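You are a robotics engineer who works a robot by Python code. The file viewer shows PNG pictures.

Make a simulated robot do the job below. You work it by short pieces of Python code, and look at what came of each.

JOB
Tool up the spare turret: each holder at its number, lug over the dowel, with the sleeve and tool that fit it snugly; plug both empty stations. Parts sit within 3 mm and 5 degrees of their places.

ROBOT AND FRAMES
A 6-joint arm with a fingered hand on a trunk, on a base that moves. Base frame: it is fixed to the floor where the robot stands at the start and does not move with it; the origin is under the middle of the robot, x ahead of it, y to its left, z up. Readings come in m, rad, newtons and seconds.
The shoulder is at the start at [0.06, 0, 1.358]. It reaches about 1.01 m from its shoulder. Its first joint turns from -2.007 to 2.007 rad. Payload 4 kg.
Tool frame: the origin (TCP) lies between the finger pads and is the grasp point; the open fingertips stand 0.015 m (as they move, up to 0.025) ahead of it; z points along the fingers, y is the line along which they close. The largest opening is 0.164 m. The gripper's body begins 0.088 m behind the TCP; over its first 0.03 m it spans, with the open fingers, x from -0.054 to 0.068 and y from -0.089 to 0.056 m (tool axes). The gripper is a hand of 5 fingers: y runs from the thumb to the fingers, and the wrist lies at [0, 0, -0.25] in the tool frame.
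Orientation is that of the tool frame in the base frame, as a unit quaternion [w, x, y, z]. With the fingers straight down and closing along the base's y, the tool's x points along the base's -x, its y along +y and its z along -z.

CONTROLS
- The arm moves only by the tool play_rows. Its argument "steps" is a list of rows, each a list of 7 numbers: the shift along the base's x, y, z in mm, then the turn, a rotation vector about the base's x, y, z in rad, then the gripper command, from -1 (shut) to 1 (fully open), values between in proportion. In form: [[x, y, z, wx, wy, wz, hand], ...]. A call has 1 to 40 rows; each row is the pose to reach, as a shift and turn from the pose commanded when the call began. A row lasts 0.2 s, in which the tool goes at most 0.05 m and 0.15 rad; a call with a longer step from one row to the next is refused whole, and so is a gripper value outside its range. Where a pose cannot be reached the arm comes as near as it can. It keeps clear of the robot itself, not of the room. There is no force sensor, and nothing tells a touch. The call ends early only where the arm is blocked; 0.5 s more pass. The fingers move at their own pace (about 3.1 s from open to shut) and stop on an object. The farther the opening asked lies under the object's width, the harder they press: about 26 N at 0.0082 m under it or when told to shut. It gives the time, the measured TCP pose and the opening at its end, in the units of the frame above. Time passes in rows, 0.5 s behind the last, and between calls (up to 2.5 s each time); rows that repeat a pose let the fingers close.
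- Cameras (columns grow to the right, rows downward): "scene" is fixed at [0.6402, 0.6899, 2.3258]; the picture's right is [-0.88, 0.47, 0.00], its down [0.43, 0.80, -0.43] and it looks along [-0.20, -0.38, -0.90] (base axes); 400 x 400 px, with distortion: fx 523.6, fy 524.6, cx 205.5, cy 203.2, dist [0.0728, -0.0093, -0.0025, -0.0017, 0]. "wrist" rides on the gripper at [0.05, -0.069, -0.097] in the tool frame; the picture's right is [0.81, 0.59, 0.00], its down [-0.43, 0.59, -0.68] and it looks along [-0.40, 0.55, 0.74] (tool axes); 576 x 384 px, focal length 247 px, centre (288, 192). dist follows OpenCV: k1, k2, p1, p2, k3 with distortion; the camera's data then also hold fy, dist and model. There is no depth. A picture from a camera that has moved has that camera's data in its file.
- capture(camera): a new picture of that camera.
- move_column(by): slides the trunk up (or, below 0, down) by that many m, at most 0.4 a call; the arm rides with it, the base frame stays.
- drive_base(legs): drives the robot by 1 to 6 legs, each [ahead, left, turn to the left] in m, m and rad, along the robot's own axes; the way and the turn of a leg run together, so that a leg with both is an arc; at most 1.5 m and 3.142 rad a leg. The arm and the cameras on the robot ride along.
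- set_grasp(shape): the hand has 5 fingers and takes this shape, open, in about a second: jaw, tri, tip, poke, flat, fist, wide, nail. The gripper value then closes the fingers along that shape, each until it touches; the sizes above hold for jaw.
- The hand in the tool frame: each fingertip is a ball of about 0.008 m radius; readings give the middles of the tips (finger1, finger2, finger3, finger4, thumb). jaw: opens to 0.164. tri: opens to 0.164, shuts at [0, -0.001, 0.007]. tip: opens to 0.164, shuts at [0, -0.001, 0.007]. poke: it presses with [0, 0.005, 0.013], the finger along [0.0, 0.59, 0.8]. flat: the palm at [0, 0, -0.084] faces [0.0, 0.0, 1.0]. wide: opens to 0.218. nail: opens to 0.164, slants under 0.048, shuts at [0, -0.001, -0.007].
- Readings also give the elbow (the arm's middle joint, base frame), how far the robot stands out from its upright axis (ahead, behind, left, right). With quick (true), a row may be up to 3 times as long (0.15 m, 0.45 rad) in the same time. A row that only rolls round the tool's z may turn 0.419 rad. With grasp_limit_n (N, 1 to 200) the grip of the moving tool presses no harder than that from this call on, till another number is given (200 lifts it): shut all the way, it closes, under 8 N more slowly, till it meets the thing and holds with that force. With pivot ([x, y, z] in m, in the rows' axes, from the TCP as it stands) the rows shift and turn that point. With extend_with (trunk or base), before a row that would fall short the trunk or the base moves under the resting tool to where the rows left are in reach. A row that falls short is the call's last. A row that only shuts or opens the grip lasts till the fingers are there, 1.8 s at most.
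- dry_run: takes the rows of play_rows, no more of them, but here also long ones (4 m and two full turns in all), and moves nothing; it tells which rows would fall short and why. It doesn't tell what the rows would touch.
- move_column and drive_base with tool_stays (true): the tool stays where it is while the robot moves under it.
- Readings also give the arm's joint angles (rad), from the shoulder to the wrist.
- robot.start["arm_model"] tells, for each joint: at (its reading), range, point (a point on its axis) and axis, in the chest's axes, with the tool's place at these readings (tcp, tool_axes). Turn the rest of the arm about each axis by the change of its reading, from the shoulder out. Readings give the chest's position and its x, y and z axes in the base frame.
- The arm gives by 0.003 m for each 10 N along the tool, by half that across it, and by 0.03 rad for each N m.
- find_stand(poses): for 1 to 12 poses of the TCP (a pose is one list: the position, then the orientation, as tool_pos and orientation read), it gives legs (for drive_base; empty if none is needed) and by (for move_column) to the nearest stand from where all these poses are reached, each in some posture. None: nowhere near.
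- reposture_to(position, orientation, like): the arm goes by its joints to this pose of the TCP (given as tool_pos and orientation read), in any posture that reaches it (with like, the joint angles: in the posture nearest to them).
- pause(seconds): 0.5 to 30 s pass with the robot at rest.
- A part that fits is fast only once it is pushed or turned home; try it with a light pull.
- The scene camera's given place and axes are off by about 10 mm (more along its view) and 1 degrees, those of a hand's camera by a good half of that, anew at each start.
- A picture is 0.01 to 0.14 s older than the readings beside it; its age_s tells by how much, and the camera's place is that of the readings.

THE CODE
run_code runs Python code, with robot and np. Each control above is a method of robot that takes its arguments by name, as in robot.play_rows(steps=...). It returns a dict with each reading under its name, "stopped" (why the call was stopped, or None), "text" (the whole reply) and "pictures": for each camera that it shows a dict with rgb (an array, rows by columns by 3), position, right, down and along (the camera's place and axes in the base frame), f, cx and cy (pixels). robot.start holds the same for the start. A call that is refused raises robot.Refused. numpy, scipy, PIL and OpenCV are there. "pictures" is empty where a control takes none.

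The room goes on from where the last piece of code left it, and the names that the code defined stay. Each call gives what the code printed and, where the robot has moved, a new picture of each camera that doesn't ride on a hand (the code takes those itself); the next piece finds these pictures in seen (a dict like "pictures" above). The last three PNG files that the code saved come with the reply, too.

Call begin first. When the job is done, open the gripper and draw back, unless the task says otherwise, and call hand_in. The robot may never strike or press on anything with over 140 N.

Request:
begin()

```text
The code runs in /workdir/runs/start0.
t: 0.0
tool_pos: [0.2294, 0.4164, 1.0599]
orientation: [0.001, 0.0, 1.0, -0.001]
finger_gap: 0.1639
shape: jaw
fingertips: [[0.0854, -0.0277, 0.0071], [0.0533, 0.0732, 0.0069], [-0.0533, 0.0727, 0.0068], [-0.0843, -0.0277, 0.0071], [0.0003, -0.0893, 0.0074]]
joint angles: [-1.183, 0.529, 0.0, 2.093, 0.002, 0.52, -0.389]
elbow: [0.1413, 0.1965, 1.6418]
trunk travel left (down, up): [-0.886, 0.104]
robot x, y, heading: [-0.0015, -0.0008, -0.004]
stands out: [0.326, 0.308, 0.501, 0.308]
chest position: [0.0011, 0.0036, 1.3574]
chest axes: [[1.0, 0.0, -0.0003], [0.0, 1.0, -0.0025], [0.0003, 0.0025, 1.0]]
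at 0 s; pictures: scene
```

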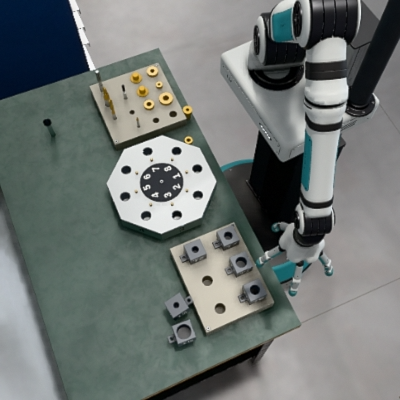

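```python
import numpy as np, cv2, os
from PIL import Image
s=robot.start
print({k:(v if k not in('pictures','text') else None) for k,v in s.items()})
p=s['pictures']['scene']
print({k:v for k,v in p.items() if k!='rgb'})
Image.fromarray(p['rgb']).resize((1200,1200),Image.LANCZOS).save('scene0.png')
w=robot.capture(camera='wrist')
print(w.keys())
pw=w['pictures']['wrist']
print({k:v for k,v in pw.items() if k!='rgb'})
Image.fromarray(pw['rgb']).resize((1152,768),Image.LANCZOS).save('w0.png')
```

```text
{'stopped': None, 'text': None, 't': 0.0, 'tool_pos': [0.2294, 0.4164, 1.0599], 'orientation': [0.001, 0.0, 1.0, -0.001], 'finger_gap': 0.1639, 'shape': 'jaw', 'fingertips': [[0.0854, -0.0277, 0.0071], [0.0533, 0.0732, 0.0069], [-0.0533, 0.0727, 0.0068], [-0.0843, -0.0277, 0.0071], [0.0003, -0.0893, 0.0074]], 'joint angles': [-1.183, 0.529, 0.0, 2.093, 0.002, 0.52, -0.389], 'elbow': [0.1413, 0.1965, 1.6418], 'trunk travel left (down, up)': [-0.886, 0.104], 'robot x, y, heading': [-0.0015, -0.0008, -0.004], 'stands out': [0.326, 0.308, 0.501, 0.308], 'chest position': [0.0011, 0.0036, 1.3574], 'chest axes': [[1.0, 0.0, -0.0003], [0.0, 1.0, -0.0025], [0.0003, 0.0025, 1.0]], 'pictures': None, 'arm_model': {'at': [-1.18246, 0.52831, 0.0, 2.09195, 0.00087, 0.52011, -0.38921], 'range': [[-1.95477, 1.95477], [-0.31416, 2.70526], [0.0, 0.0], [0.03491, 2.56563], [-2.86234, 2.86234], [-1.41372, 1.41372], [-3.00197, 3.00197]], 'point': [[0.0596, -0.0031, -0.0997], [0.0595, -0.0034, 0.0003], [0.0797, 0.0458, 0.0919], [0.1395, 0.1916, 0.2859], [0.1767, 0.2828, 0.1934], [0.2286, 0.4101, -0.0447], [0.2287, 0.4103, -0.1147]], 'axis': [[0.0003, 0.0025, -1.0], [-0.9256, 0.3786, 0.0006], [0.0, 0.0, 0.0], [-0.9256, 0.3786, 0.0006], [0.1889, 0.4631, -0.8659], [-0.9253, 0.3793, 0.0011], [0.0004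, 0.0038, -1.0]], 'slides': [False, False, False, False, False, False, False], 'tcp': [0.2287, 0.411, -0.2947], 'tool_axes': [[-1.0, -0.0001, -0.0004], [-0.0001, 1.0, 0.0038], [0.0004, 0.0038, -1.0]]}}
{'position': array([0.6402, 0.6899, 2.3258]), 'right': array([-0.8812,  0.4728,  0.    ]), 'down': array([ 0.4271,  0.7959, -0.4292]), 'along': array([-0.2029, -0.3782, -0.9032]), 'f': 523.6, 'cx': 205.5, 'cy': 203.2, 'fy': 524.6, 'dist': array([ 0.0728, -0.0093, -0.0025, -0.0017,  0.    ]), 'model': 'radial', 'age_s': 0.082}
dict_keys(['stopped', 'text', 'taken', 'pictures'])
{'position': array([0.1795, 0.3468, 1.1564]), 'right': array([-0.8089,  0.5879, -0.001 ]), 'down': array([0.4332, 0.5971, 0.6751]), 'along': array([ 0.3975,  0.5457, -0.7377]), 'f': 246.6, 'cx': 288.0, 'cy': 192.0, 'age_s': 0.016}
at 0 s; pictures: scene0.png, w0.png
```

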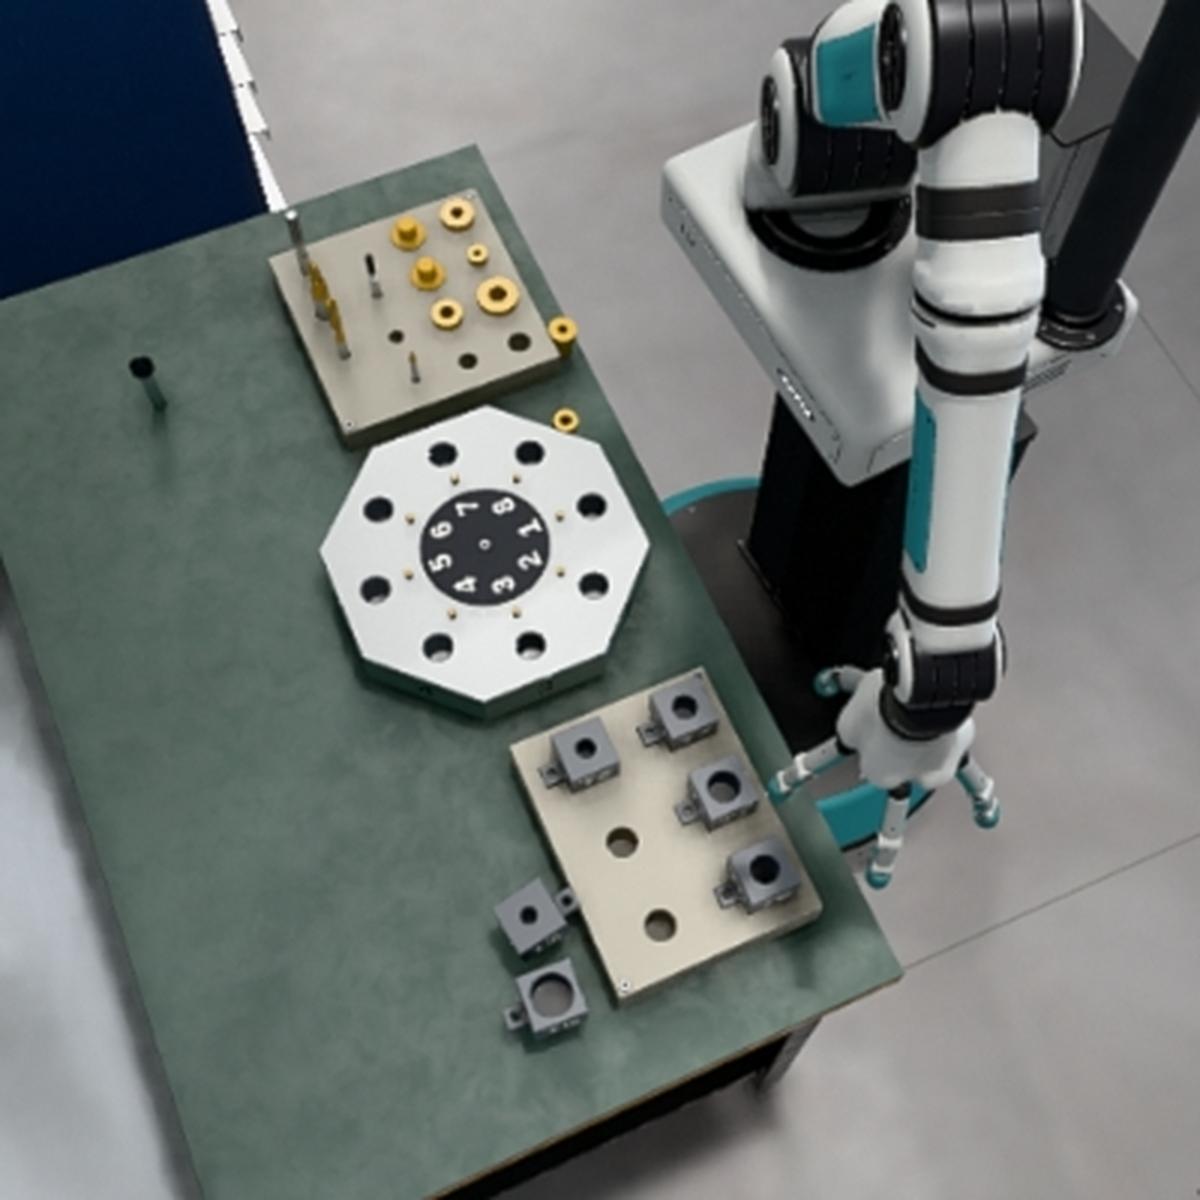

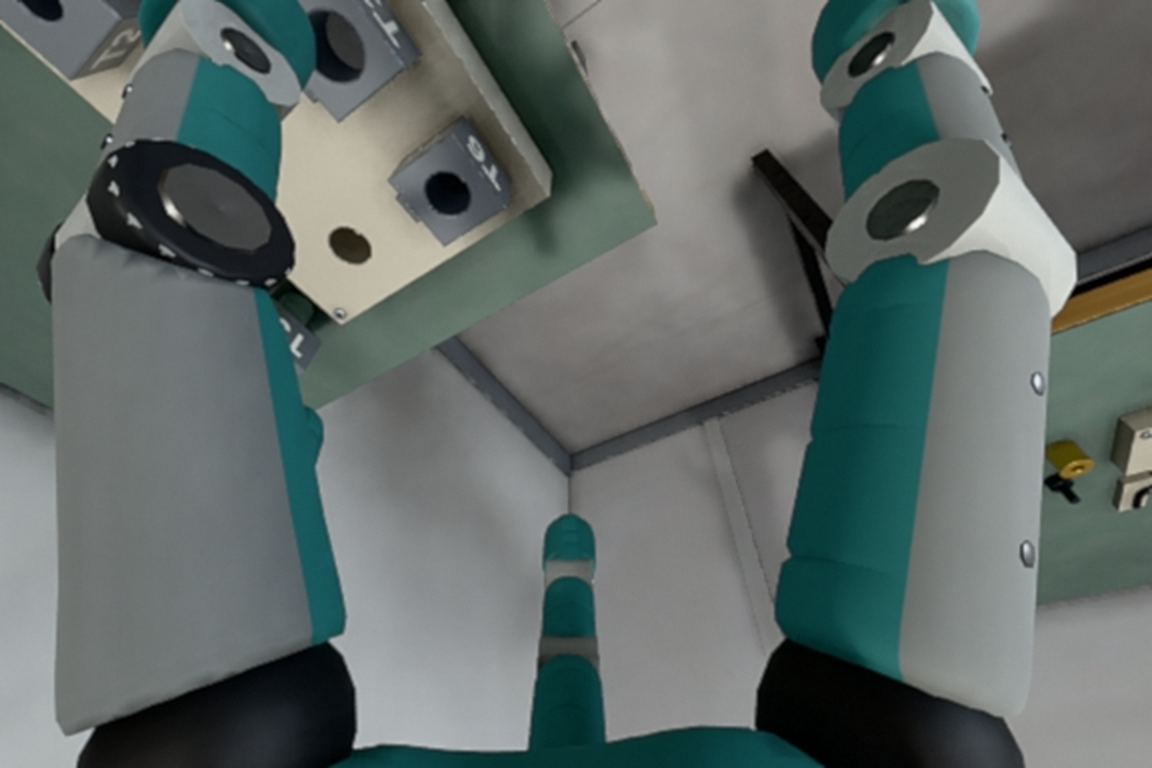

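```python
helpers = r'''
import numpy as np, cv2, pickle
from PIL import Image, ImageDraw
from scipy.spatial.transform import Rotation as Rot
from scipy.optimize import least_squares
np.set_printoptions(precision=4, suppress=True, linewidth=160)
def camR(p): 
    M=np.array([p['right'],p['down'],p['along']]).T
    u,_,vt=np.linalg.svd(M); return u@vt
def K_(p): return np.array([[p['f'],0,p['cx']],[0,p.get('fy',p['f']),p['cy']],[0,0,1.]])
def ray(p,uv):
    d=p.get('dist',np.zeros(5))
    n=cv2.undistortPoints(np.array(uv,float).reshape(1,1,2),K_(p),np.array(d,float)).ravel()
    v=camR(p)@np.array([n[0],n[1],1.]); return v/np.linalg.norm(v)
def onz(p,uv,z):
    r=ray(p,uv); o=np.array(p['position']); return o+r*(z-o[2])/r[2]
def proj(p,X):
    X=np.atleast_2d(np.array(X,float)); c=(X-p['position'])@camR(p)
    d=p.get('dist',np.zeros(5))
    uv,_=cv2.projectPoints(c,np.zeros(3),np.zeros(3),K_(p),np.array(d,float))
    return uv.reshape(-1,2)
def tri(obs):
    A=np.zeros((3,3));b=np.zeros(3)
    for p,uv in obs:
        r=ray(p,uv);M=np.eye(3)-np.outer(r,r);A+=M;b+=M@p['position']
    X=np.linalg.solve(A,b)
    return X,[np.round(proj(p,X)[0]-uv,1) for p,uv in obs]
def q2R(q): return Rot.from_quat([q[1],q[2],q[3],q[0]])
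def R2q(R):
    q=R.as_quat(); return [q[3],q[0],q[1],q[2]]
'''
open('helpers.py','w').write(helpers); exec(helpers)
ps=robot.start['pictures']['scene']
for a,b in [((625,985),(340,313)),((660,925),(350,245)),((765,870),(447,192)),((901,975),(655,222)),((820,905),(550,177))]:
    print(tri([(ps,np.array(a)/3-0.33),(pw,np.array(b)/2-0.25)]))
```

```text
(array([0.4788, 0.4142, 0.8138]), [array([1.6, 1.4]), array([-3.8, -1.3])])
(array([0.4214, 0.3802, 0.8134]), [array([1.7, 1.5]), array([-4.7, -1.9])])
(array([0.3134, 0.3892, 0.8587]), [array([1.6, 1. ]), array([-4.5, -1.8])])
(array([0.2314, 0.5216, 0.7742]), [array([0.8, 0.1]), array([-1.4, -0.1])])
(array([0.2714, 0.433 , 0.8064]), [array([1.6, 0.6]), array([-3.6, -0.9])])
at 0 s; pictures: none, as the robot has not moved
```

```python
def cap(): return robot.capture(camera='wrist')['pictures']['wrist']
ims=[]
for sh in ['flat','wide','tri','tip']:
    r=robot.set_grasp(shape=sh)
    print(sh,r['fingertips'],r['finger_gap'],r['t'])
    ims.append(cap()['rgb'])
Image.fromarray(np.vstack([np.hstack(ims[:2]),np.hstack(ims[2:])])).save('a.png')
print(r['text'])
```

```text
flat [[0.0271, -0.0044, 0.0163], [0.0158, 0.022, 0.016], [-0.0145, 0.0244, 0.0162], [-0.0282, -0.001, 0.0157], [-0.0002, 0.02, -0.0053]] 0.0 0.9
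wide [[0.1095, -0.0351, -0.0099], [0.0675, 0.0941, -0.0101], [-0.068, 0.094, -0.0097], [-0.1104, -0.0365, -0.0094], [0.0001, -0.1113, -0.0082]] 0.2096 1.8
tri [[0.1134, -0.0369, -0.0106], [0.0531, 0.0728, 0.0057], [-0.0529, 0.0732, 0.0056], [-0.1135, -0.0364, -0.0112], [0.0004, -0.0896, 0.0054]] 0.1633 2.8
tip [[0.1134, -0.0369, -0.0106], [0.0524, 0.0728, 0.0071], [-0.0529, 0.0732, 0.0056], [-0.1132, -0.036, -0.0104], [0.0004, -0.0896, 0.0054]] 0.1621 3.7
t: 3.7
tool_pos: [0.2293, 0.4166, 1.06]
orientation: [0.001, 0.0, 1.0, -0.001]
finger_gap: 0.1621
shape: tip
fingertips: [[0.1134, -0.0369, -0.0106], [0.0524, 0.0728, 0.0071], [-0.0529, 0.0732, 0.0056], [-0.1132, -0.036, -0.0104], [0.0004, -0.0896, 0.0054]]
joint angles: [-1.183, 0.529, 0.0, 2.091, 0.0, 0.522, -0.389]
elbow: [0.1397, 0.1953, 1.6434]
trunk travel left (down, up): [-0.886, 0.104]
robot x, y, heading: [-0.0015, -0.0008, -0.004]
stands out: [0.355, 0.308, 0.501, 0.308]
chest position: [0.0011, 0.0036, 1.3574]
chest axes: [[1.0, 0.0, -0.0003], [0.0, 1.0, -0.0025], [0.0003, 0.0025, 1.0]]
at 4 s; pictures: scene, a.png
```

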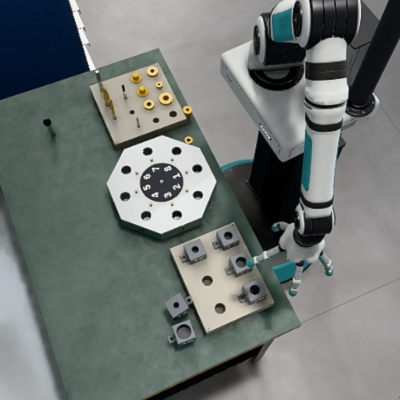

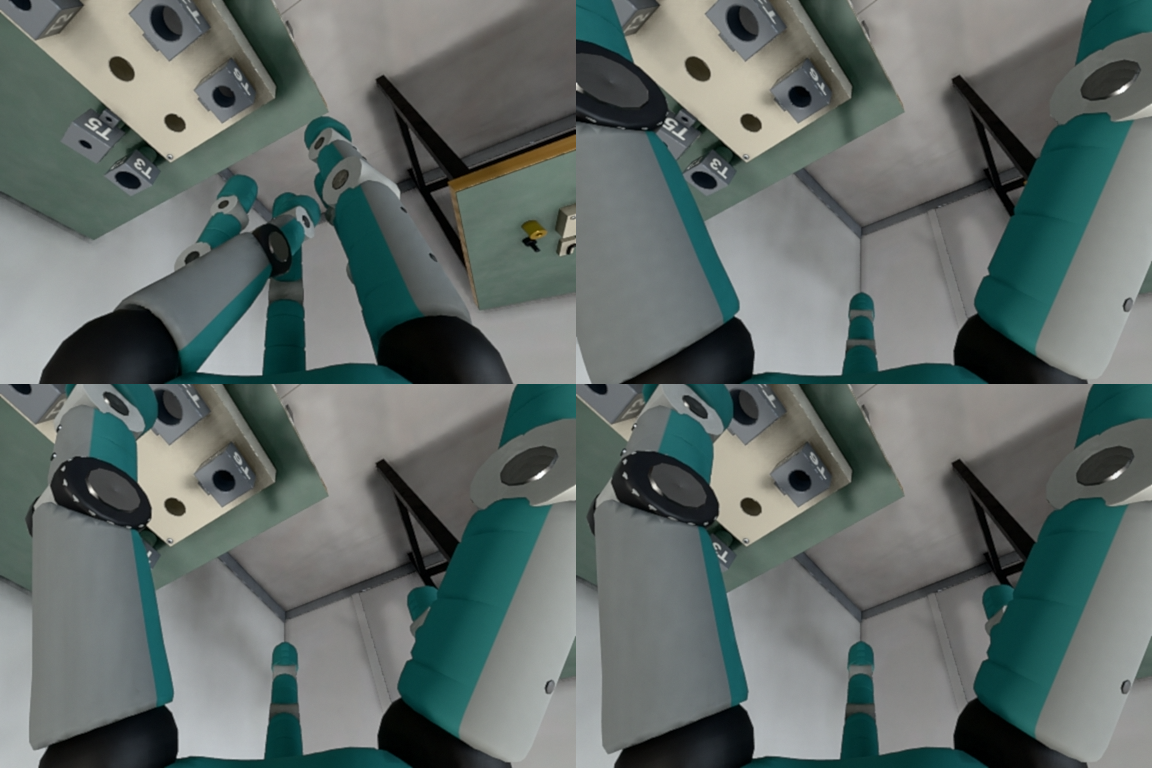

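```python
h2 = r'''
R0=Rot.from_matrix(np.diag([-1.,1,-1]))
def Rz(d): return Rot.from_rotvec([0,0,np.radians(d)])
def down(yaw): return Rz(yaw)*R0
CAMP=np.array([0.05,-0.069,-0.097]); CAMRIGHT=np.array([0.809,0.5878,0])
def look(az,tilt):
    # tool orientation: camera looks toward azimuth az; tool tilted by tilt so that camera looks more steeply
    return down(az-54)*Rot.from_rotvec(CAMRIGHT*np.radians(tilt))
class S: pass
def upd(r):
    S.r=r; S.pos=np.array(r['tool_pos']); S.R=q2R(r['orientation']); S.gap=r['finger_gap']
    if r.get('stopped'): print('STOPPED:',r['stopped'])
    return r
def rows_for(wps,g,step=0.04,rstep=0.12):
    rows=[];p=S.cp.copy();R=S.cR
    for (p1,R1) in wps:
        p1=np.array(p1,float); rv=(R1*R.inv()).as_rotvec()
        n=max(1,int(np.ceil(max(np.linalg.norm(p1-p)/step,np.linalg.norm(rv)/rstep)-1e-9)))
        for i in range(1,n+1):
            rows.append((p+(p1-p)*i/n, Rot.from_rotvec(rv*i/n)*R, g))
        p=p1;R=R1
    return rows
def rel(rows):
    return [[*((p-S.cp)*1000).tolist(),*(R*S.cR.inv()).as_rotvec().tolist(),float(g)] for p,R,g in rows]
def play(rows,**kw):
    while rows:
        n=0
        while n<min(40,len(rows)) and (rows[n][1]*S.cR.inv()).magnitude()<2.9: n+=1
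        ch=rows[:n];rows=rows[n:]
        r=upd(robot.play_rows(steps=rel(ch),**kw))
        S.cp=ch[-1][0].copy();S.cR=ch[-1][1];S.g=ch[-1][2]
        if r.get('stopped'):
            print(r['text']); S.cp=S.pos.copy(); S.cR=S.R
            raise RuntimeError('stopped')
    return r
def go(p=None,R=None,g=None,step=0.04,rstep=0.12,hold=0,**kw):
    p=S.cp if p is None else np.array(p,float); R=S.cR if R is None else R; g=S.g if g is None else g
    rows=rows_for([(p,R)],g,step,rstep); rows+= [rows[-1]]*hold
    return play(rows,**kw)
def dry(p,R):
    r=robot.dry_run(steps=rel([(np.array(p,float),R,S.g)])); return r['text']
def stat(tag=''):
    print(tag,'pos',S.pos,'err mm',np.round((S.pos-S.cp)*1000,1),'rot err deg',np.round(np.degrees((S.R*S.cR.inv()).as_rotvec()),2),'gap',S.gap,'j',S.r['joint angles'],'t',S.r['t'])
PICS=[]
def cap():
    p=dict(robot.capture(camera='wrist')['pictures']['wrist'])
    p['tool_pos']=S.pos.copy();p['tool_R']=S.R;p['cp']=S.cp.copy();p['cR']=S.cR;p['tips']=S.r['fingertips'];p['id']=len(PICS);PICS.append(p);return p
def show(p,name,sc=2,box=None):
    im=p['rgb'] if isinstance(p,dict) else p
    if box is not None: im=im[box[1]:box[3],box[0]:box[2]]
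    Image.fromarray(cv2.resize(im,None,fx=sc,fy=sc,interpolation=cv2.INTER_CUBIC)).save(name)
def camgo(C,az,tilt,**kw):
    R=look(az,tilt); return go(np.array(C)-R.apply(CAMP),R,**kw)
'''
open('h2.py','w').write(h2); exec(h2)
r=upd(robot.set_grasp(shape='flat'))
S.cp=S.pos.copy();S.cR=R0;S.g=1.0
for uv in [(485,545),(150,400),(410,300),(660,830),(530,915),(555,995),(565,420),(563,330)]:
    print(uv,onz(ps,np.array(uv)/3,0.8))
R=look(54,25); print(R.as_matrix(), R.apply([-0.3975,0.5457,0.7377]))
print(dry([0.4,0.3,1.05],R))
print(dry([0.4,0.3,1.05],look(0,25)))
```

```text
(485, 545) [ 0.3874 -0.086   0.8   ]
(150, 400) [ 0.6402 -0.4312  0.8   ]
(410, 300) [ 0.3212 -0.4193  0.8   ]
(660, 830) [0.3748 0.2881 0.8   ]
(530, 915) [0.5291 0.3033 0.8   ]
(555, 995) [0.5428 0.3838 0.8   ]
(565, 420) [ 0.2363 -0.1868  0.8   ]
(563, 330) [ 0.1816 -0.297   0.8   ]
[[-0.9676 -0.0446 -0.2484]
 [ 0.0446  0.9387 -0.3419]
 [ 0.2484 -0.3419 -0.9063]] [ 0.1771  0.2423 -0.9539]
every row is in reach
fingertips at the last pose, as now bent (base frame): [[0.368, 0.29, 1.045], [0.379, 0.315, 1.032], [0.41, 0.318, 1.023], [0.425, 0.289, 1.03], [0.4, 0.318, 1.049]]
every row is in reach
fingertips at the last pose, as now bent (base frame): [[0.374, 0.319, 1.045], [0.401, 0.325, 1.032], [0.421, 0.302, 1.023], [0.407, 0.273, 1.03], [0.416, 0.31, 1.049]]
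at 5 s; pictures: scene
```

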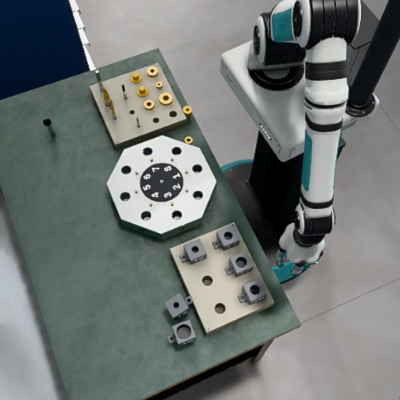

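```python
for i,C in enumerate([(0.40,0.30,1.13),(0.37,-0.085,1.15),(0.31,-0.40,1.15)]):
    camgo(C,0,15); stat(); p=cap(); show(p,f'v{i}.png')
```

```text
pos [0.4584 0.2986 1.0153] err mm [ 1.2 -1.5  1. ] rot err deg [-0.06  0.27  0.26] gap 0.1582 j [-0.572, 0.827, 0.0, 1.707, 0.19, 0.841, -0.204] t 7.5
 pos [ 0.4263 -0.0853  1.0368] err mm [-0.9 -0.4  2.5] rot err deg [0.04 0.22 0.24] gap 0.1582 j [0.197, 0.599, 0.0, 2.103, -0.079, 0.702, -0.761] t 10.1
 pos [ 0.3663 -0.4027  1.0351] err mm [-0.9 -2.8  0.8] rot err deg [0.04 0.22 0.24] gap 0.1582 j [0.824, 0.78, 0.0, 1.73, -0.265, 0.831, -1.257] t 13.0
at 13 s; pictures: scene, v0.png, v1.png, v2.png
```

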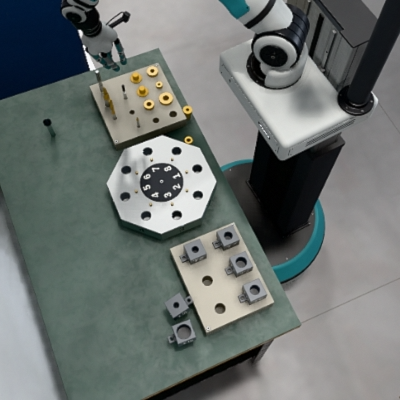

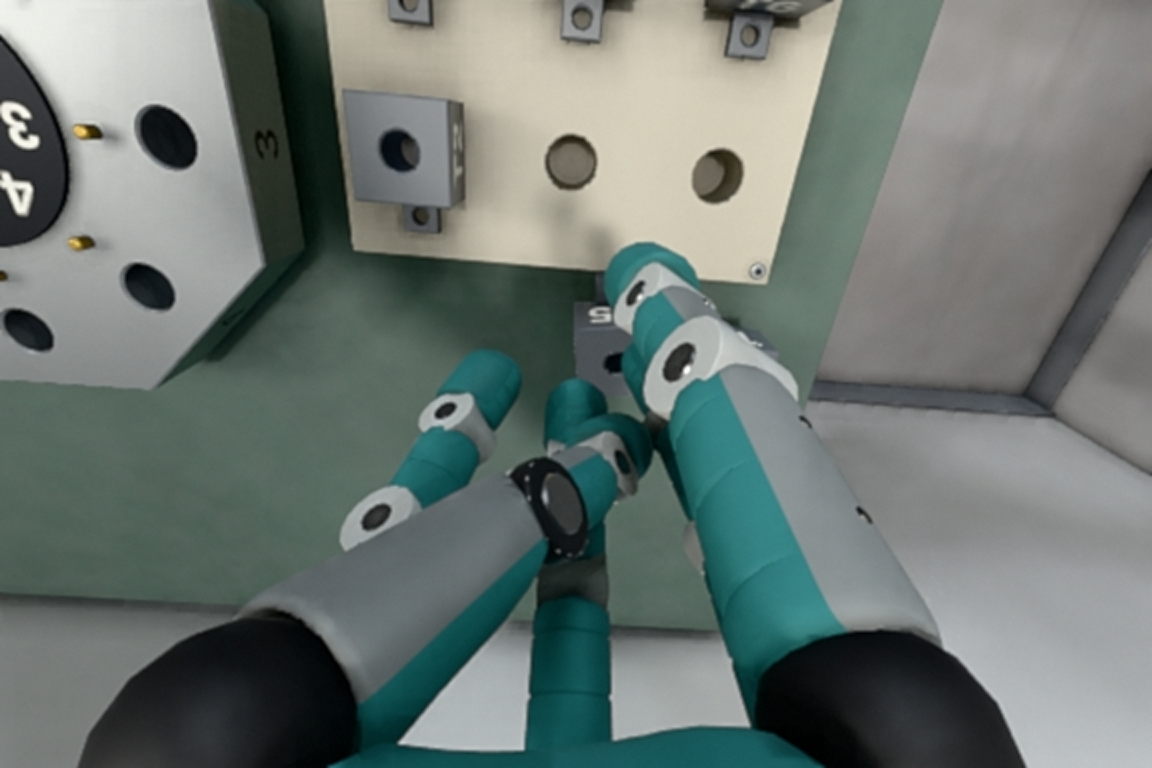

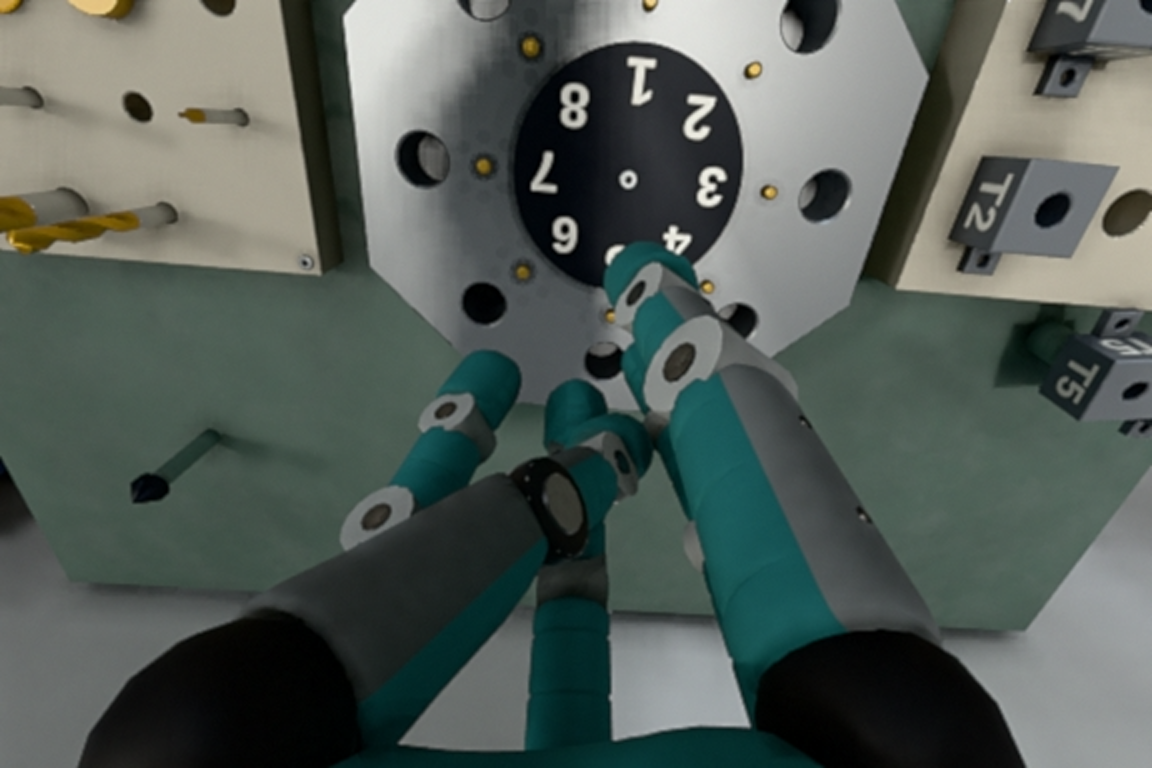

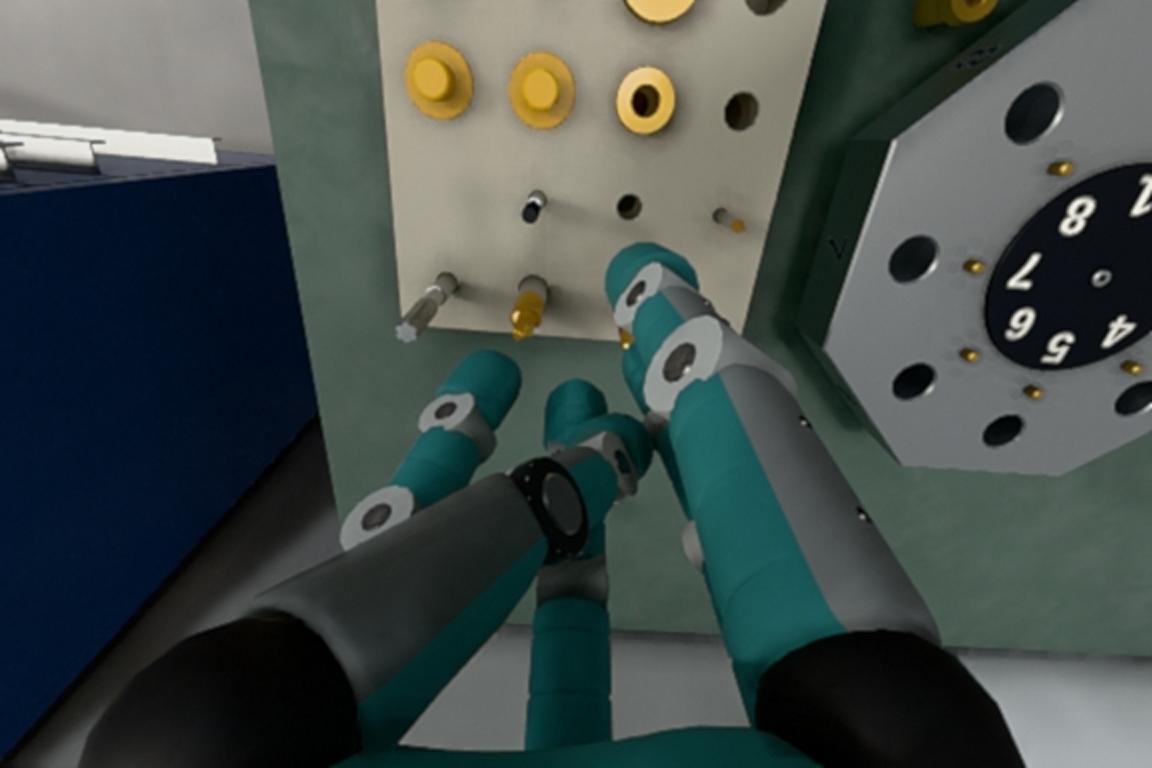

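```python
import time
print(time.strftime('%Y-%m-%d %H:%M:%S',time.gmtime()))
for p in PICS:
    print(p['cR'].inv().apply(p['position']-p['cp']), p['tool_R'].inv().apply(p['position']-p['tool_pos']), p['age_s'])
    print((p['tool_R'].inv().as_matrix()@camR(p)).T)
upd(robot.pause(seconds=1)); stat()
upd(robot.pause(seconds=1)); stat()
camgo((0.24,-0.37,1.13),0,10); stat(); p=cap(); show(p,'v0.png')
camgo((0.30,-0.40,1.13),-60,10); stat(); p=cap(); show(p,'v1.png')
camgo((0.30,-0.45,1.13),60,10); stat(); p=cap(); show(p,'v2.png')
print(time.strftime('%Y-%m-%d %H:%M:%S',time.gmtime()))
```

```text
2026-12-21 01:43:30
[ 0.0475 -0.0698 -0.0972] [ 0.0496 -0.0699 -0.0955] 0.027
[[ 0.8077  0.5897  0.0009]
 [-0.433   0.5941 -0.6779]
 [-0.4003  0.5471  0.7352]]
[ 0.0499 -0.0701 -0.0984] [ 0.0498 -0.0687 -0.0959] 0.015
[[ 0.8075  0.5898 -0.002 ]
 [-0.4358  0.5945 -0.6758]
 [-0.3974  0.5466  0.7371]]
[ 0.0484 -0.0712 -0.0974] [ 0.0505 -0.0688 -0.0965] 0.045
[[ 0.8085  0.5886  0.0009]
 [-0.433   0.5958 -0.6764]
 [-0.3987  0.5465  0.7365]]
 pos [ 0.3663 -0.4026  1.035 ] err mm [-0.9 -2.7  0.7] rot err deg [0.04 0.22 0.24] gap 0.1582 j [0.824, 0.78, 0.0, 1.73, -0.265, 0.831, -1.257] t 14.0
 pos [ 0.3663 -0.4026  1.035 ] err mm [-0.9 -2.7  0.7] rot err deg [0.04 0.22 0.24] gap 0.1582 j [0.824, 0.78, 0.0, 1.73, -0.265, 0.831, -1.257] t 15.0
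 pos [ 0.3063 -0.3713  1.0205] err mm [-0.8 -1.4  0.8] rot err deg [-0.17  0.01  0.16] gap 0.1582 j [0.908, 0.672, 0.0, 1.995, -0.251, 0.595, -1.323] t 15.9
 pos [ 0.3325 -0.459   1.0203] err mm [-1.1 -1.   0.6] rot err deg [ 0.4   0.22 -0.18] gap 0.1582 j [1.037, 0.86, 0.0, 1.6, 0.005, 0.859, -0.618] t 18.1
 pos [ 0.332  -0.3924  1.0206] err mm [-1.4 -0.5  0.9] rot err deg [ 0.14 -0.15  0.1 ] gap 0.1582 j [0.88, 0.656, 0.0, 2.026, -0.398, 0.426, -2.197] t 22.1
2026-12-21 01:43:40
at 22 s; pictures: scene, v0.png, v1.png, v2.png
```

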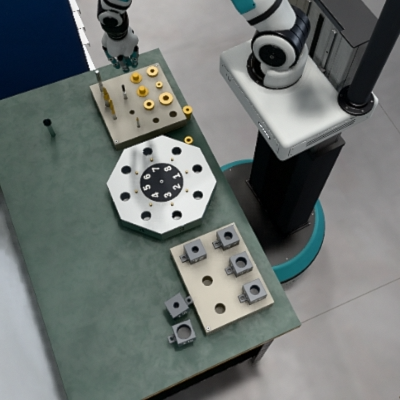

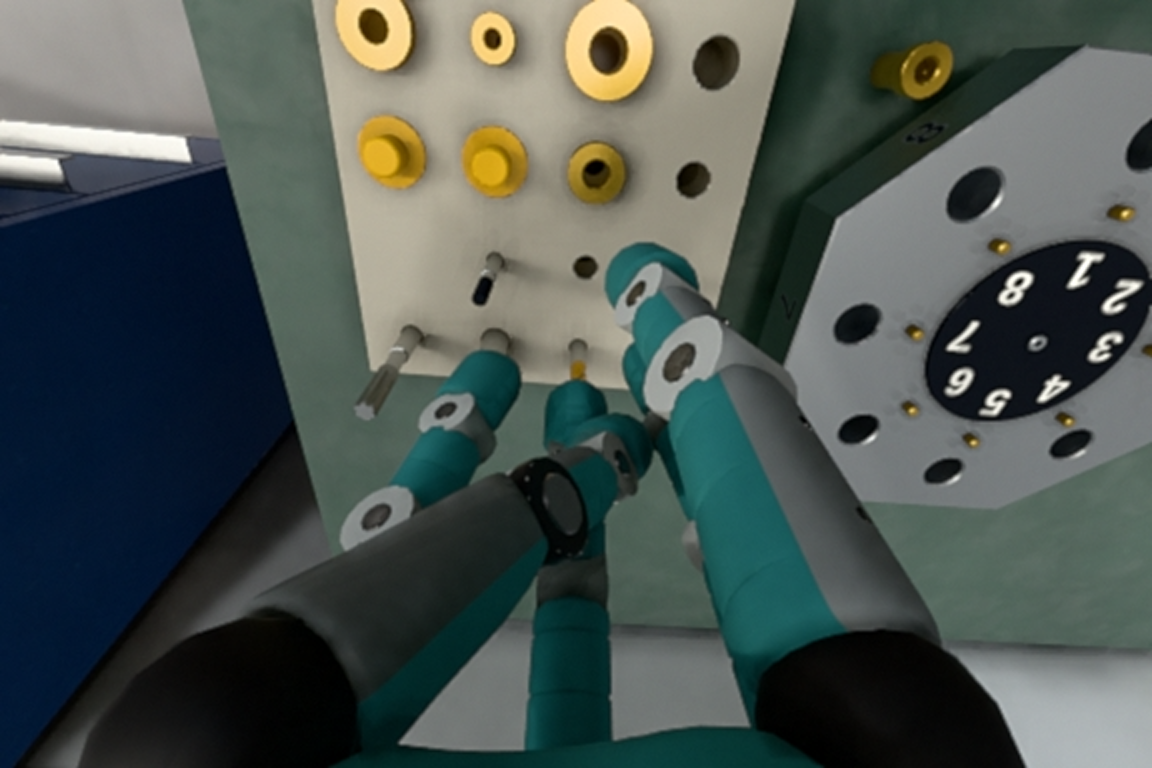

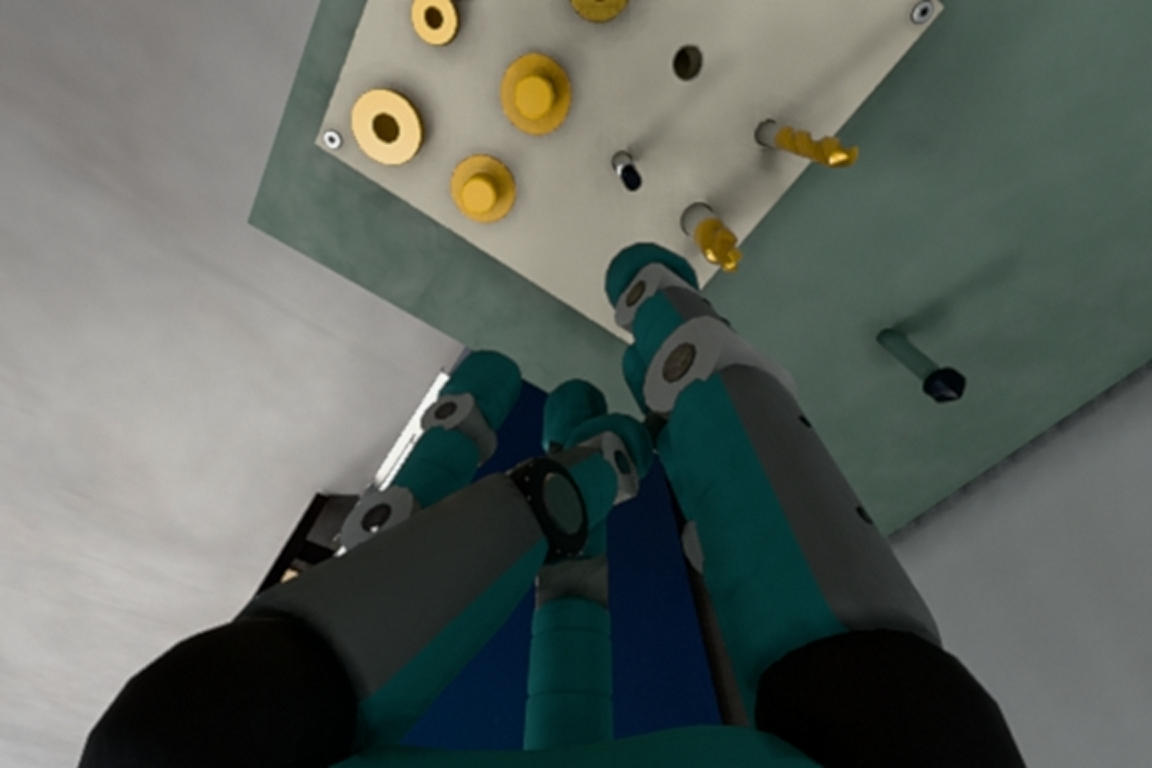

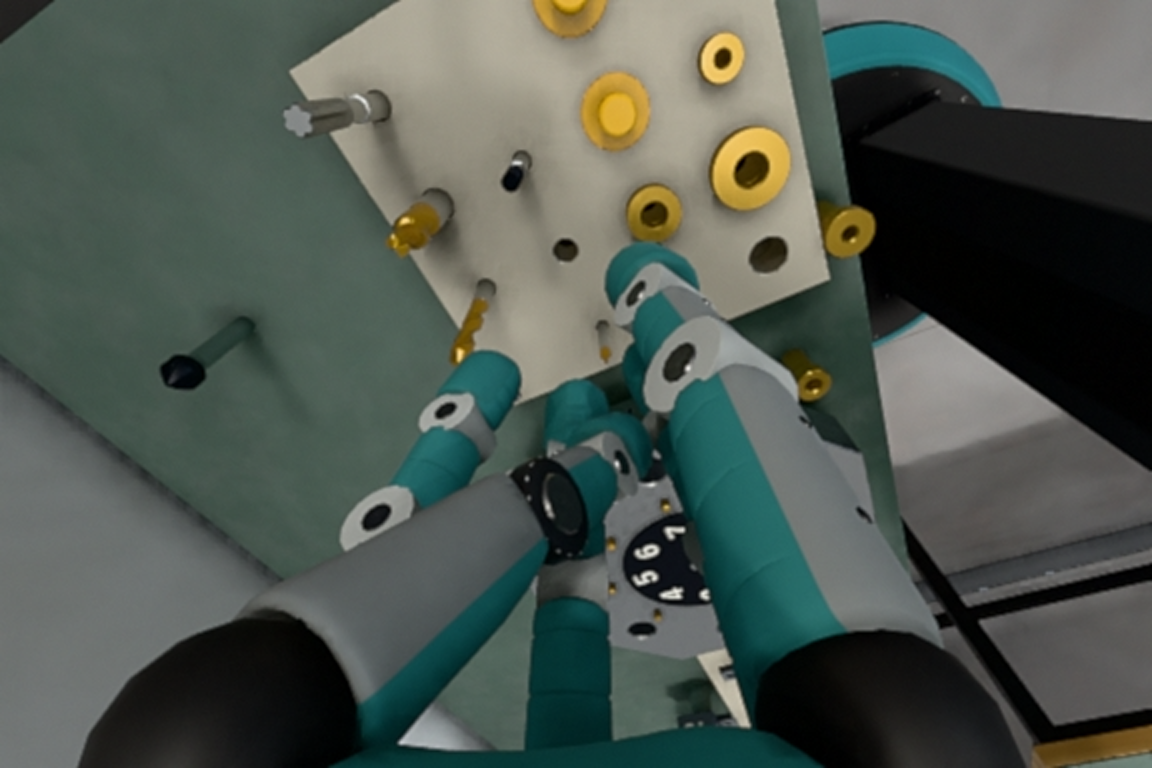

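```python
def viewat(X,az,tilt,dist,row=70,col=288):
    R=look(az,tilt)
    Rm=np.array([[0.809,0.5878,0],[-0.434,0.597,-0.675],[-0.397,0.546,0.738]]).T
    d=R.apply(Rm@np.array([(col-288)/246.6,(row-192)/246.6,1]));d/=np.linalg.norm(d)
    C=np.array(X)-d*dist
    return C-R.apply(CAMP),R
T0=np.array([0.387,-0.085,0.82])
ids=[]
views=[(30,10,0.33,75),(0,0,0.28,60),(-40,20,0.28,70),(-80,5,0.30,70),(-120,15,0.26,70),(-160,0,0.28,70),(-200,10,0.30,70),(-100,30,0.33,70),(-30,-10,0.30,70)]
for az,tilt,dist,row in views:
    P,R=viewat(T0,az,tilt,dist,row); print(P,dry(P,R)[:60])
```

```text
[ 0.4099 -0.0716  1.0372] every row is in reach
fingertips at the last pose, as now be
[ 0.4031 -0.0849  0.9943] every row is in reach
fingertips at the last pose, as now be
[ 0.4375 -0.1272  0.9791] every row is in reach
fingertips at the last pose, as now be
[ 0.3904 -0.1032  1.0103] every row is in reach
fingertips at the last pose, as now be
[ 0.3611 -0.1302  0.9642] would fall short: row 1 (row 1: joint 6 at its end (1 is at 
[ 0.3801 -0.0877  0.992 ] would fall short: row 1 (row 1: joint 6 at its end (1 is at 
[ 0.354  -0.0731  1.008 ] would fall short: row 1 (row 1: joint 3 at its end (1 is at 
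[ 0.369  -0.1879  1.0138] every row is in reach
fingertips at the last pose, as now be
[ 0.3599 -0.0692  1.0086] would fall short: row 1 (row 1: joint 3 at its end (1 is at
at 22 s; pictures: scene
```

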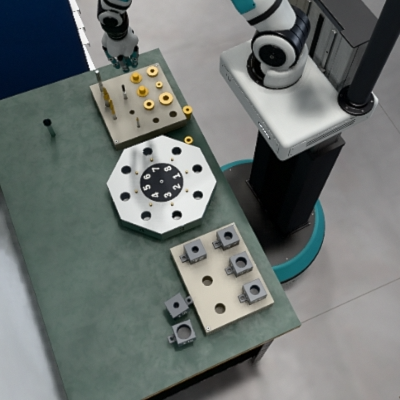

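```python
h3=r'''
AM=robot.start['arm_model']
def fk(q):
    T=np.eye(4)
    for i in range(7):
        a=np.array(AM['axis'][i]);
        if not a.any(): continue
        a=a/np.linalg.norm(a);pt=np.array(AM['point'][i])
        Ri=Rot.from_rotvec(a*(q[i]-AM['at'][i])).as_matrix()
        Ti=np.eye(4);Ti[:3,:3]=Ri;Ti[:3,3]=pt-Ri@pt;T=T@Ti
    p=T[:3,:3]@np.array(AM['tcp'])+T[:3,3]; R=T[:3,:3]@np.array(AM['tool_axes']).T
    C=np.array(S.r['chest axes']).T
    return C@p+np.array(S.r['chest position']),Rot.from_matrix(C@R)
def ik(p,R,q0=None):
    q0=np.array(S.r['joint angles'] if q0 is None else q0,float); idx=[0,1,3,4,5,6]
    def f(x):
        q=q0.copy();q[idx]=x;pp,RR=fk(q);return np.r_[pp-p,0.3*(RR*R.inv()).as_rotvec()]
    s=least_squares(f,q0[idx]);q=q0.copy();q[idx]=s.x
    rg=np.array(AM['range']);m=np.minimum(q-rg[:,0],rg[:,1]-q);m[2]=9
    return q,m.min(),np.linalg.norm(s.fun)
def chk(wps,q=None):
    rows=rows_for(wps,0,0.08,0.3);mm=9;ee=0
    for p,R,_ in rows:
        q,m,e=ik(p,R,q);mm=min(mm,m);ee=max(ee,e)
    return np.round(q,2),round(mm,2),round(ee,4)
'''
open('h3.py','w').write(h3); exec(h3)
print(fk(S.r['joint angles'])[0],S.pos)
go([0.37,-0.15,1.05]); 
ids=[]
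for az,tilt,dist,row in views:
    P,R=viewat(T0,az,tilt,dist,row); c=chk([(P,R)]); print(az,c)
    if c[1]>0.05 and c[2]<1e-3:
        go(P,R,hold=2); stat(); p=cap(); ids.append(p['id'])
print(ids)
def sheet(ids,name,sc=1,cols=2):
    ims=[PICS[i]['rgb'] for i in ids]
    while len(ims)%cols: ims.append(ims[0]*0)
    show(np.vstack([np.hstack(ims[i:i+cols]) for i in range(0,len(ims),cols)]),name,sc)
sheet(ids,'a.png',1,3)
```

```text
[ 0.332  -0.3962  1.0201] [ 0.332  -0.3924  1.0206]
30 (array([ 0.12,  0.51,  0.  ,  2.26, -0.22,  0.52, -1.08]), np.float64(0.24), np.float64(0.0))
 pos [ 0.409  -0.074   1.0375] err mm [-0.9 -2.4  0.3] rot err deg [ 0.11 -0.13 -0.22] gap 0.1582 j [0.134, 0.506, 0.0, 2.262, -0.215, 0.522, -1.089] t 26.3
0 (array([ 0.24,  0.58,  0.  ,  2.34, -0.01,  0.22, -0.86]), np.float64(0.22), np.float64(0.0))
 pos [ 0.4032 -0.0861  0.9956] err mm [ 0.1 -1.2  1.3] rot err deg [-0.2  0.1 -0. ] gap 0.1582 j [0.248, 0.578, 0.0, 2.34, -0.017, 0.223, -0.859] t 27.7
-40 (array([ 0.39,  0.81,  0.  ,  1.93,  0.15,  0.74, -0.45]), np.float64(0.36), np.float64(0.0))
 pos [ 0.4382 -0.128   0.979 ] err mm [ 0.7 -0.8 -0.1] rot err deg [ 0.07  0.21 -0.02] gap 0.1582 j [0.394, 0.815, 0.0, 1.922, 0.15, 0.747, -0.452] t 29.7
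-80 (array([0.35, 0.54, 0.  , 2.35, 0.25, 0.31, 0.18]), np.float64(0.22), np.float64(0.0))
 pos [ 0.3902 -0.1058  1.0116] err mm [-0.2 -2.6  1.3] rot err deg [ 0.06  0.02 -0.31] gap 0.1582 j [0.365, 0.534, 0.0, 2.346, 0.251, 0.316, 0.164] t 31.6
-120 (array([ 0.6 ,  0.69,  0.  ,  2.37,  1.22,  0.28, -0.34]), np.float64(0.19), np.float64(0.0))
 pos [ 0.3614 -0.1312  0.9641] err mm [ 0.3 -1.  -0.1] rot err deg [ 0.19  0.04 -0.2 ] gap 0.1582 j [0.613, 0.684, 0.0, 2.37, 1.185, 0.284, -0.318] t 33.3
-160 (array([ 0.26,  0.57,  0.  ,  2.4 , -0.01,  0.17,  1.92]), np.float64(0.14), np.float64(0.0))
 pos [ 0.3812 -0.0886  0.9913] err mm [ 1.1 -0.9 -0.7] rot err deg [-0.36 -0.01  0.03] gap 0.1582 j [0.269, 0.567, 0.0, 2.398, -0.017, 0.173, 1.913] t 35.3
-200 (array([ 0.22,  0.47,  0.  ,  2.61,  0.22, -0.11,  2.42]), np.float64(-0.04), np.float64(0.0))
-100 (array([ 0.82,  0.7 ,  0.  ,  2.12,  0.62,  0.75, -0.26]), np.float64(0.16), np.float64(0.0))
 pos [ 0.3695 -0.1879  1.0146] err mm [ 0.5 -0.   0.8] rot err deg [ 0.15 -0.15 -0.18] gap 0.1582 j [0.827, 0.7, 0.0, 2.117, 0.618, 0.761, -0.255] t 38.8
-30 (array([ 0.16,  0.46,  0.  ,  2.59,  0.68, -0.1 , -0.95]), np.float64(-0.03), np.float64(0.0))
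[6, 7, 8, 9, 10, 11, 12]
at 39 s; pictures: scene, a.png
```

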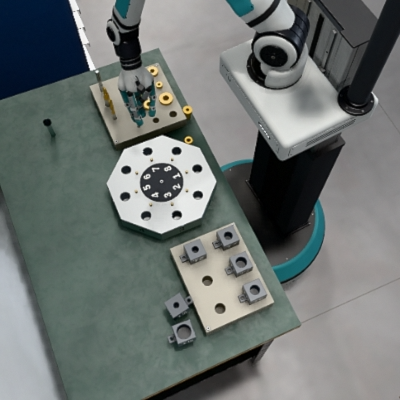

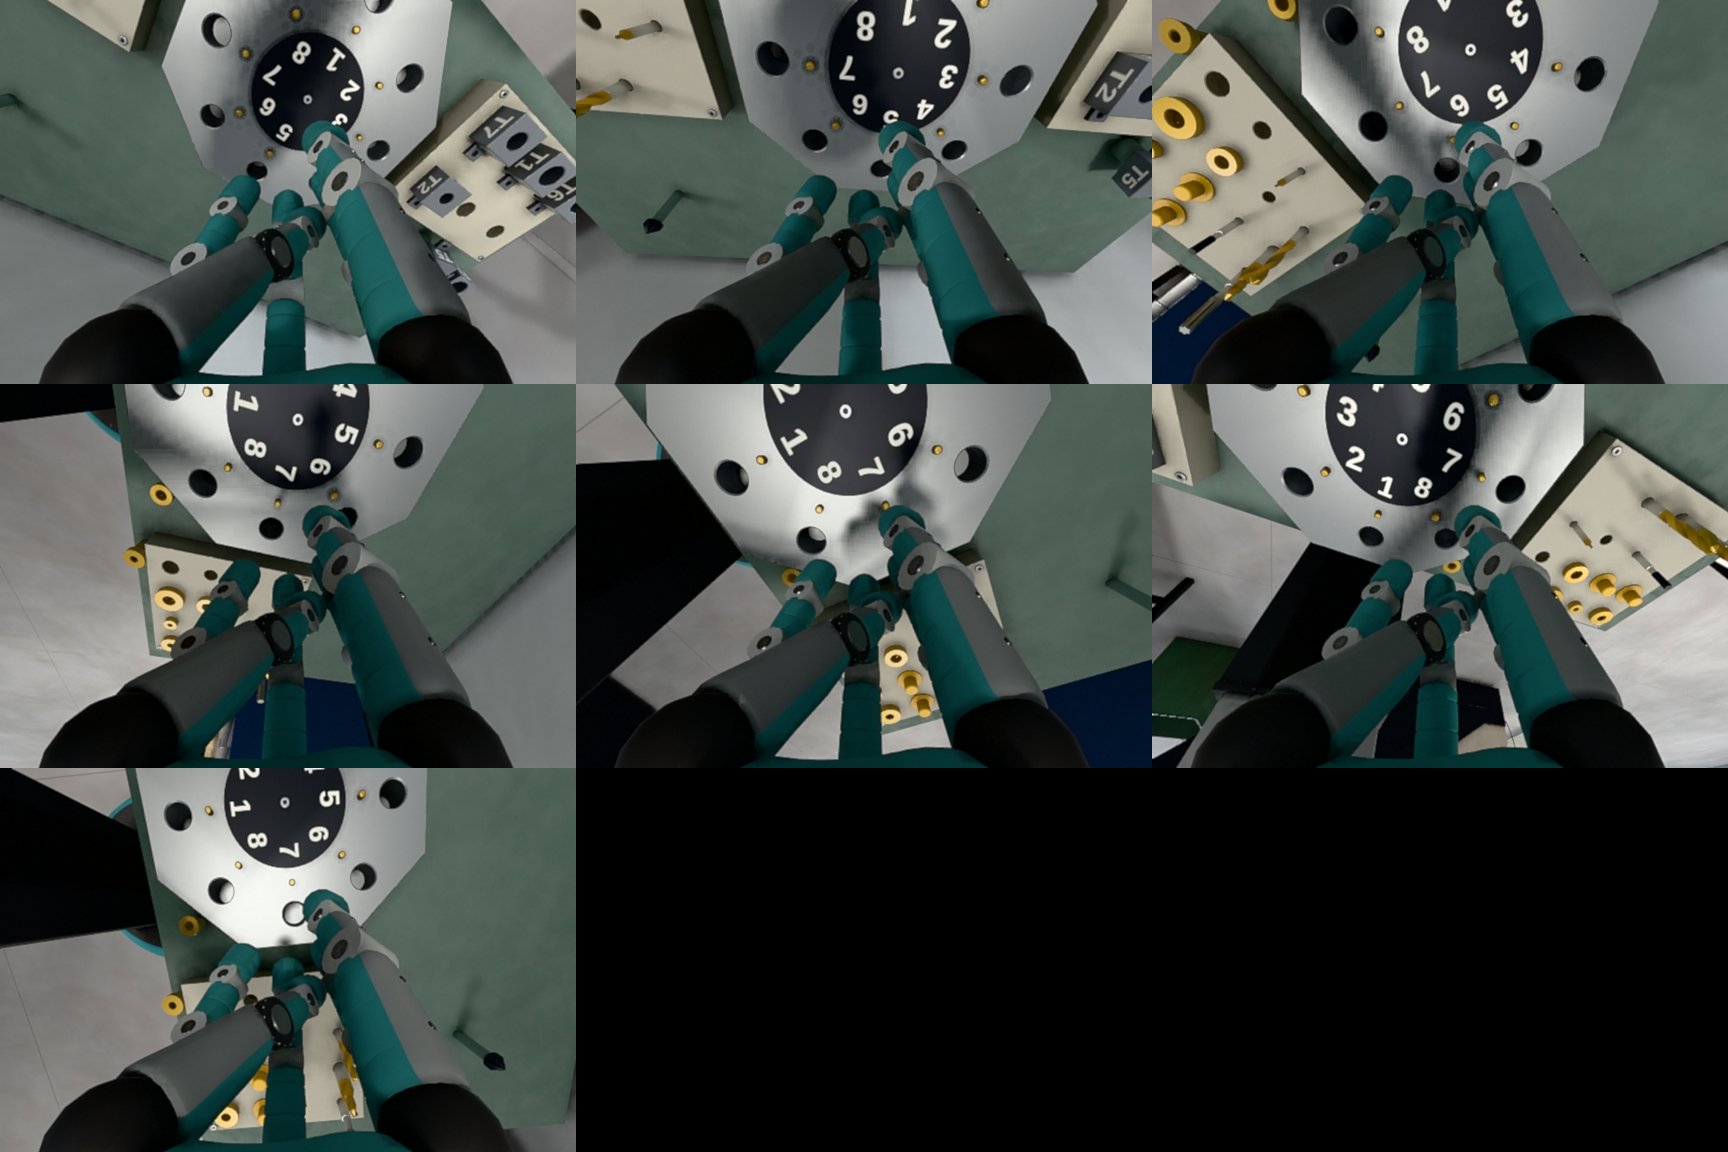

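```python
obs={6:(308,99),7:(322,73),8:(318,49),9:(298,35),10:(269,27),11:(250,55),12:(285,34),1:(314,89.5),2:(550.5,139),3:(518.5,171.5)}
X,res=tri([(PICS[i],np.array(uv)) for i,uv in obs.items()]); print(X,res)
h4=r'''
def fproj(p,X):
    c=(np.asarray(X,float)-p['position'])@camR(p)
    return np.stack([p['f']*c[...,0]/c[...,2]+p['cx'],p['f']*c[...,1]/c[...,2]+p['cy']],-1)
def ortho(p,c,z,half,res):
    # picture: up = +x, left = +y
    n=int(round(2*half/res)); t=(np.arange(n)-(n-1)/2)*res
    Xg=np.stack([c[0]-t[:,None]+0*t[None,:],c[1]-t[None,:]+0*t[:,None],np.full((n,n),z)],-1)
    uv=(fproj(p,Xg) if 'dist' not in p else proj(p,Xg.reshape(-1,3)).reshape(n,n,2)).astype(np.float32)
    return cv2.remap(p['rgb'],uv[...,0],uv[...,1],cv2.INTER_CUBIC),Xg,uv
def tile(ims,name,cols=3,sc=1):
    ims=list(ims)
    while len(ims)%cols: ims.append(ims[0]*0)
    show(np.vstack([np.hstack(ims[i:i+cols]) for i in range(0,len(ims),cols)]),name,sc)
'''
open('h4.py','w').write(h4); exec(h4)
tile([ortho(PICS[i],X,X[2],0.2,0.001)[0] for i in obs],'a.png',4)
```

```text
[ 0.3934 -0.0525  0.8299] [array([ 1.6, -2. ]), array([ 1.1, -2.4]), array([ 2.7, -0.1]), array([2.7, 0.3]), array([4.6, 0.9]), array([ 6.2, -1.8]), array([2.4, 1.3]), array([ 1. , -2.5]), array([ 3.8, -1.4]), array([ 3.1, -1.7])]
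at 39 s; pictures: a.png
```

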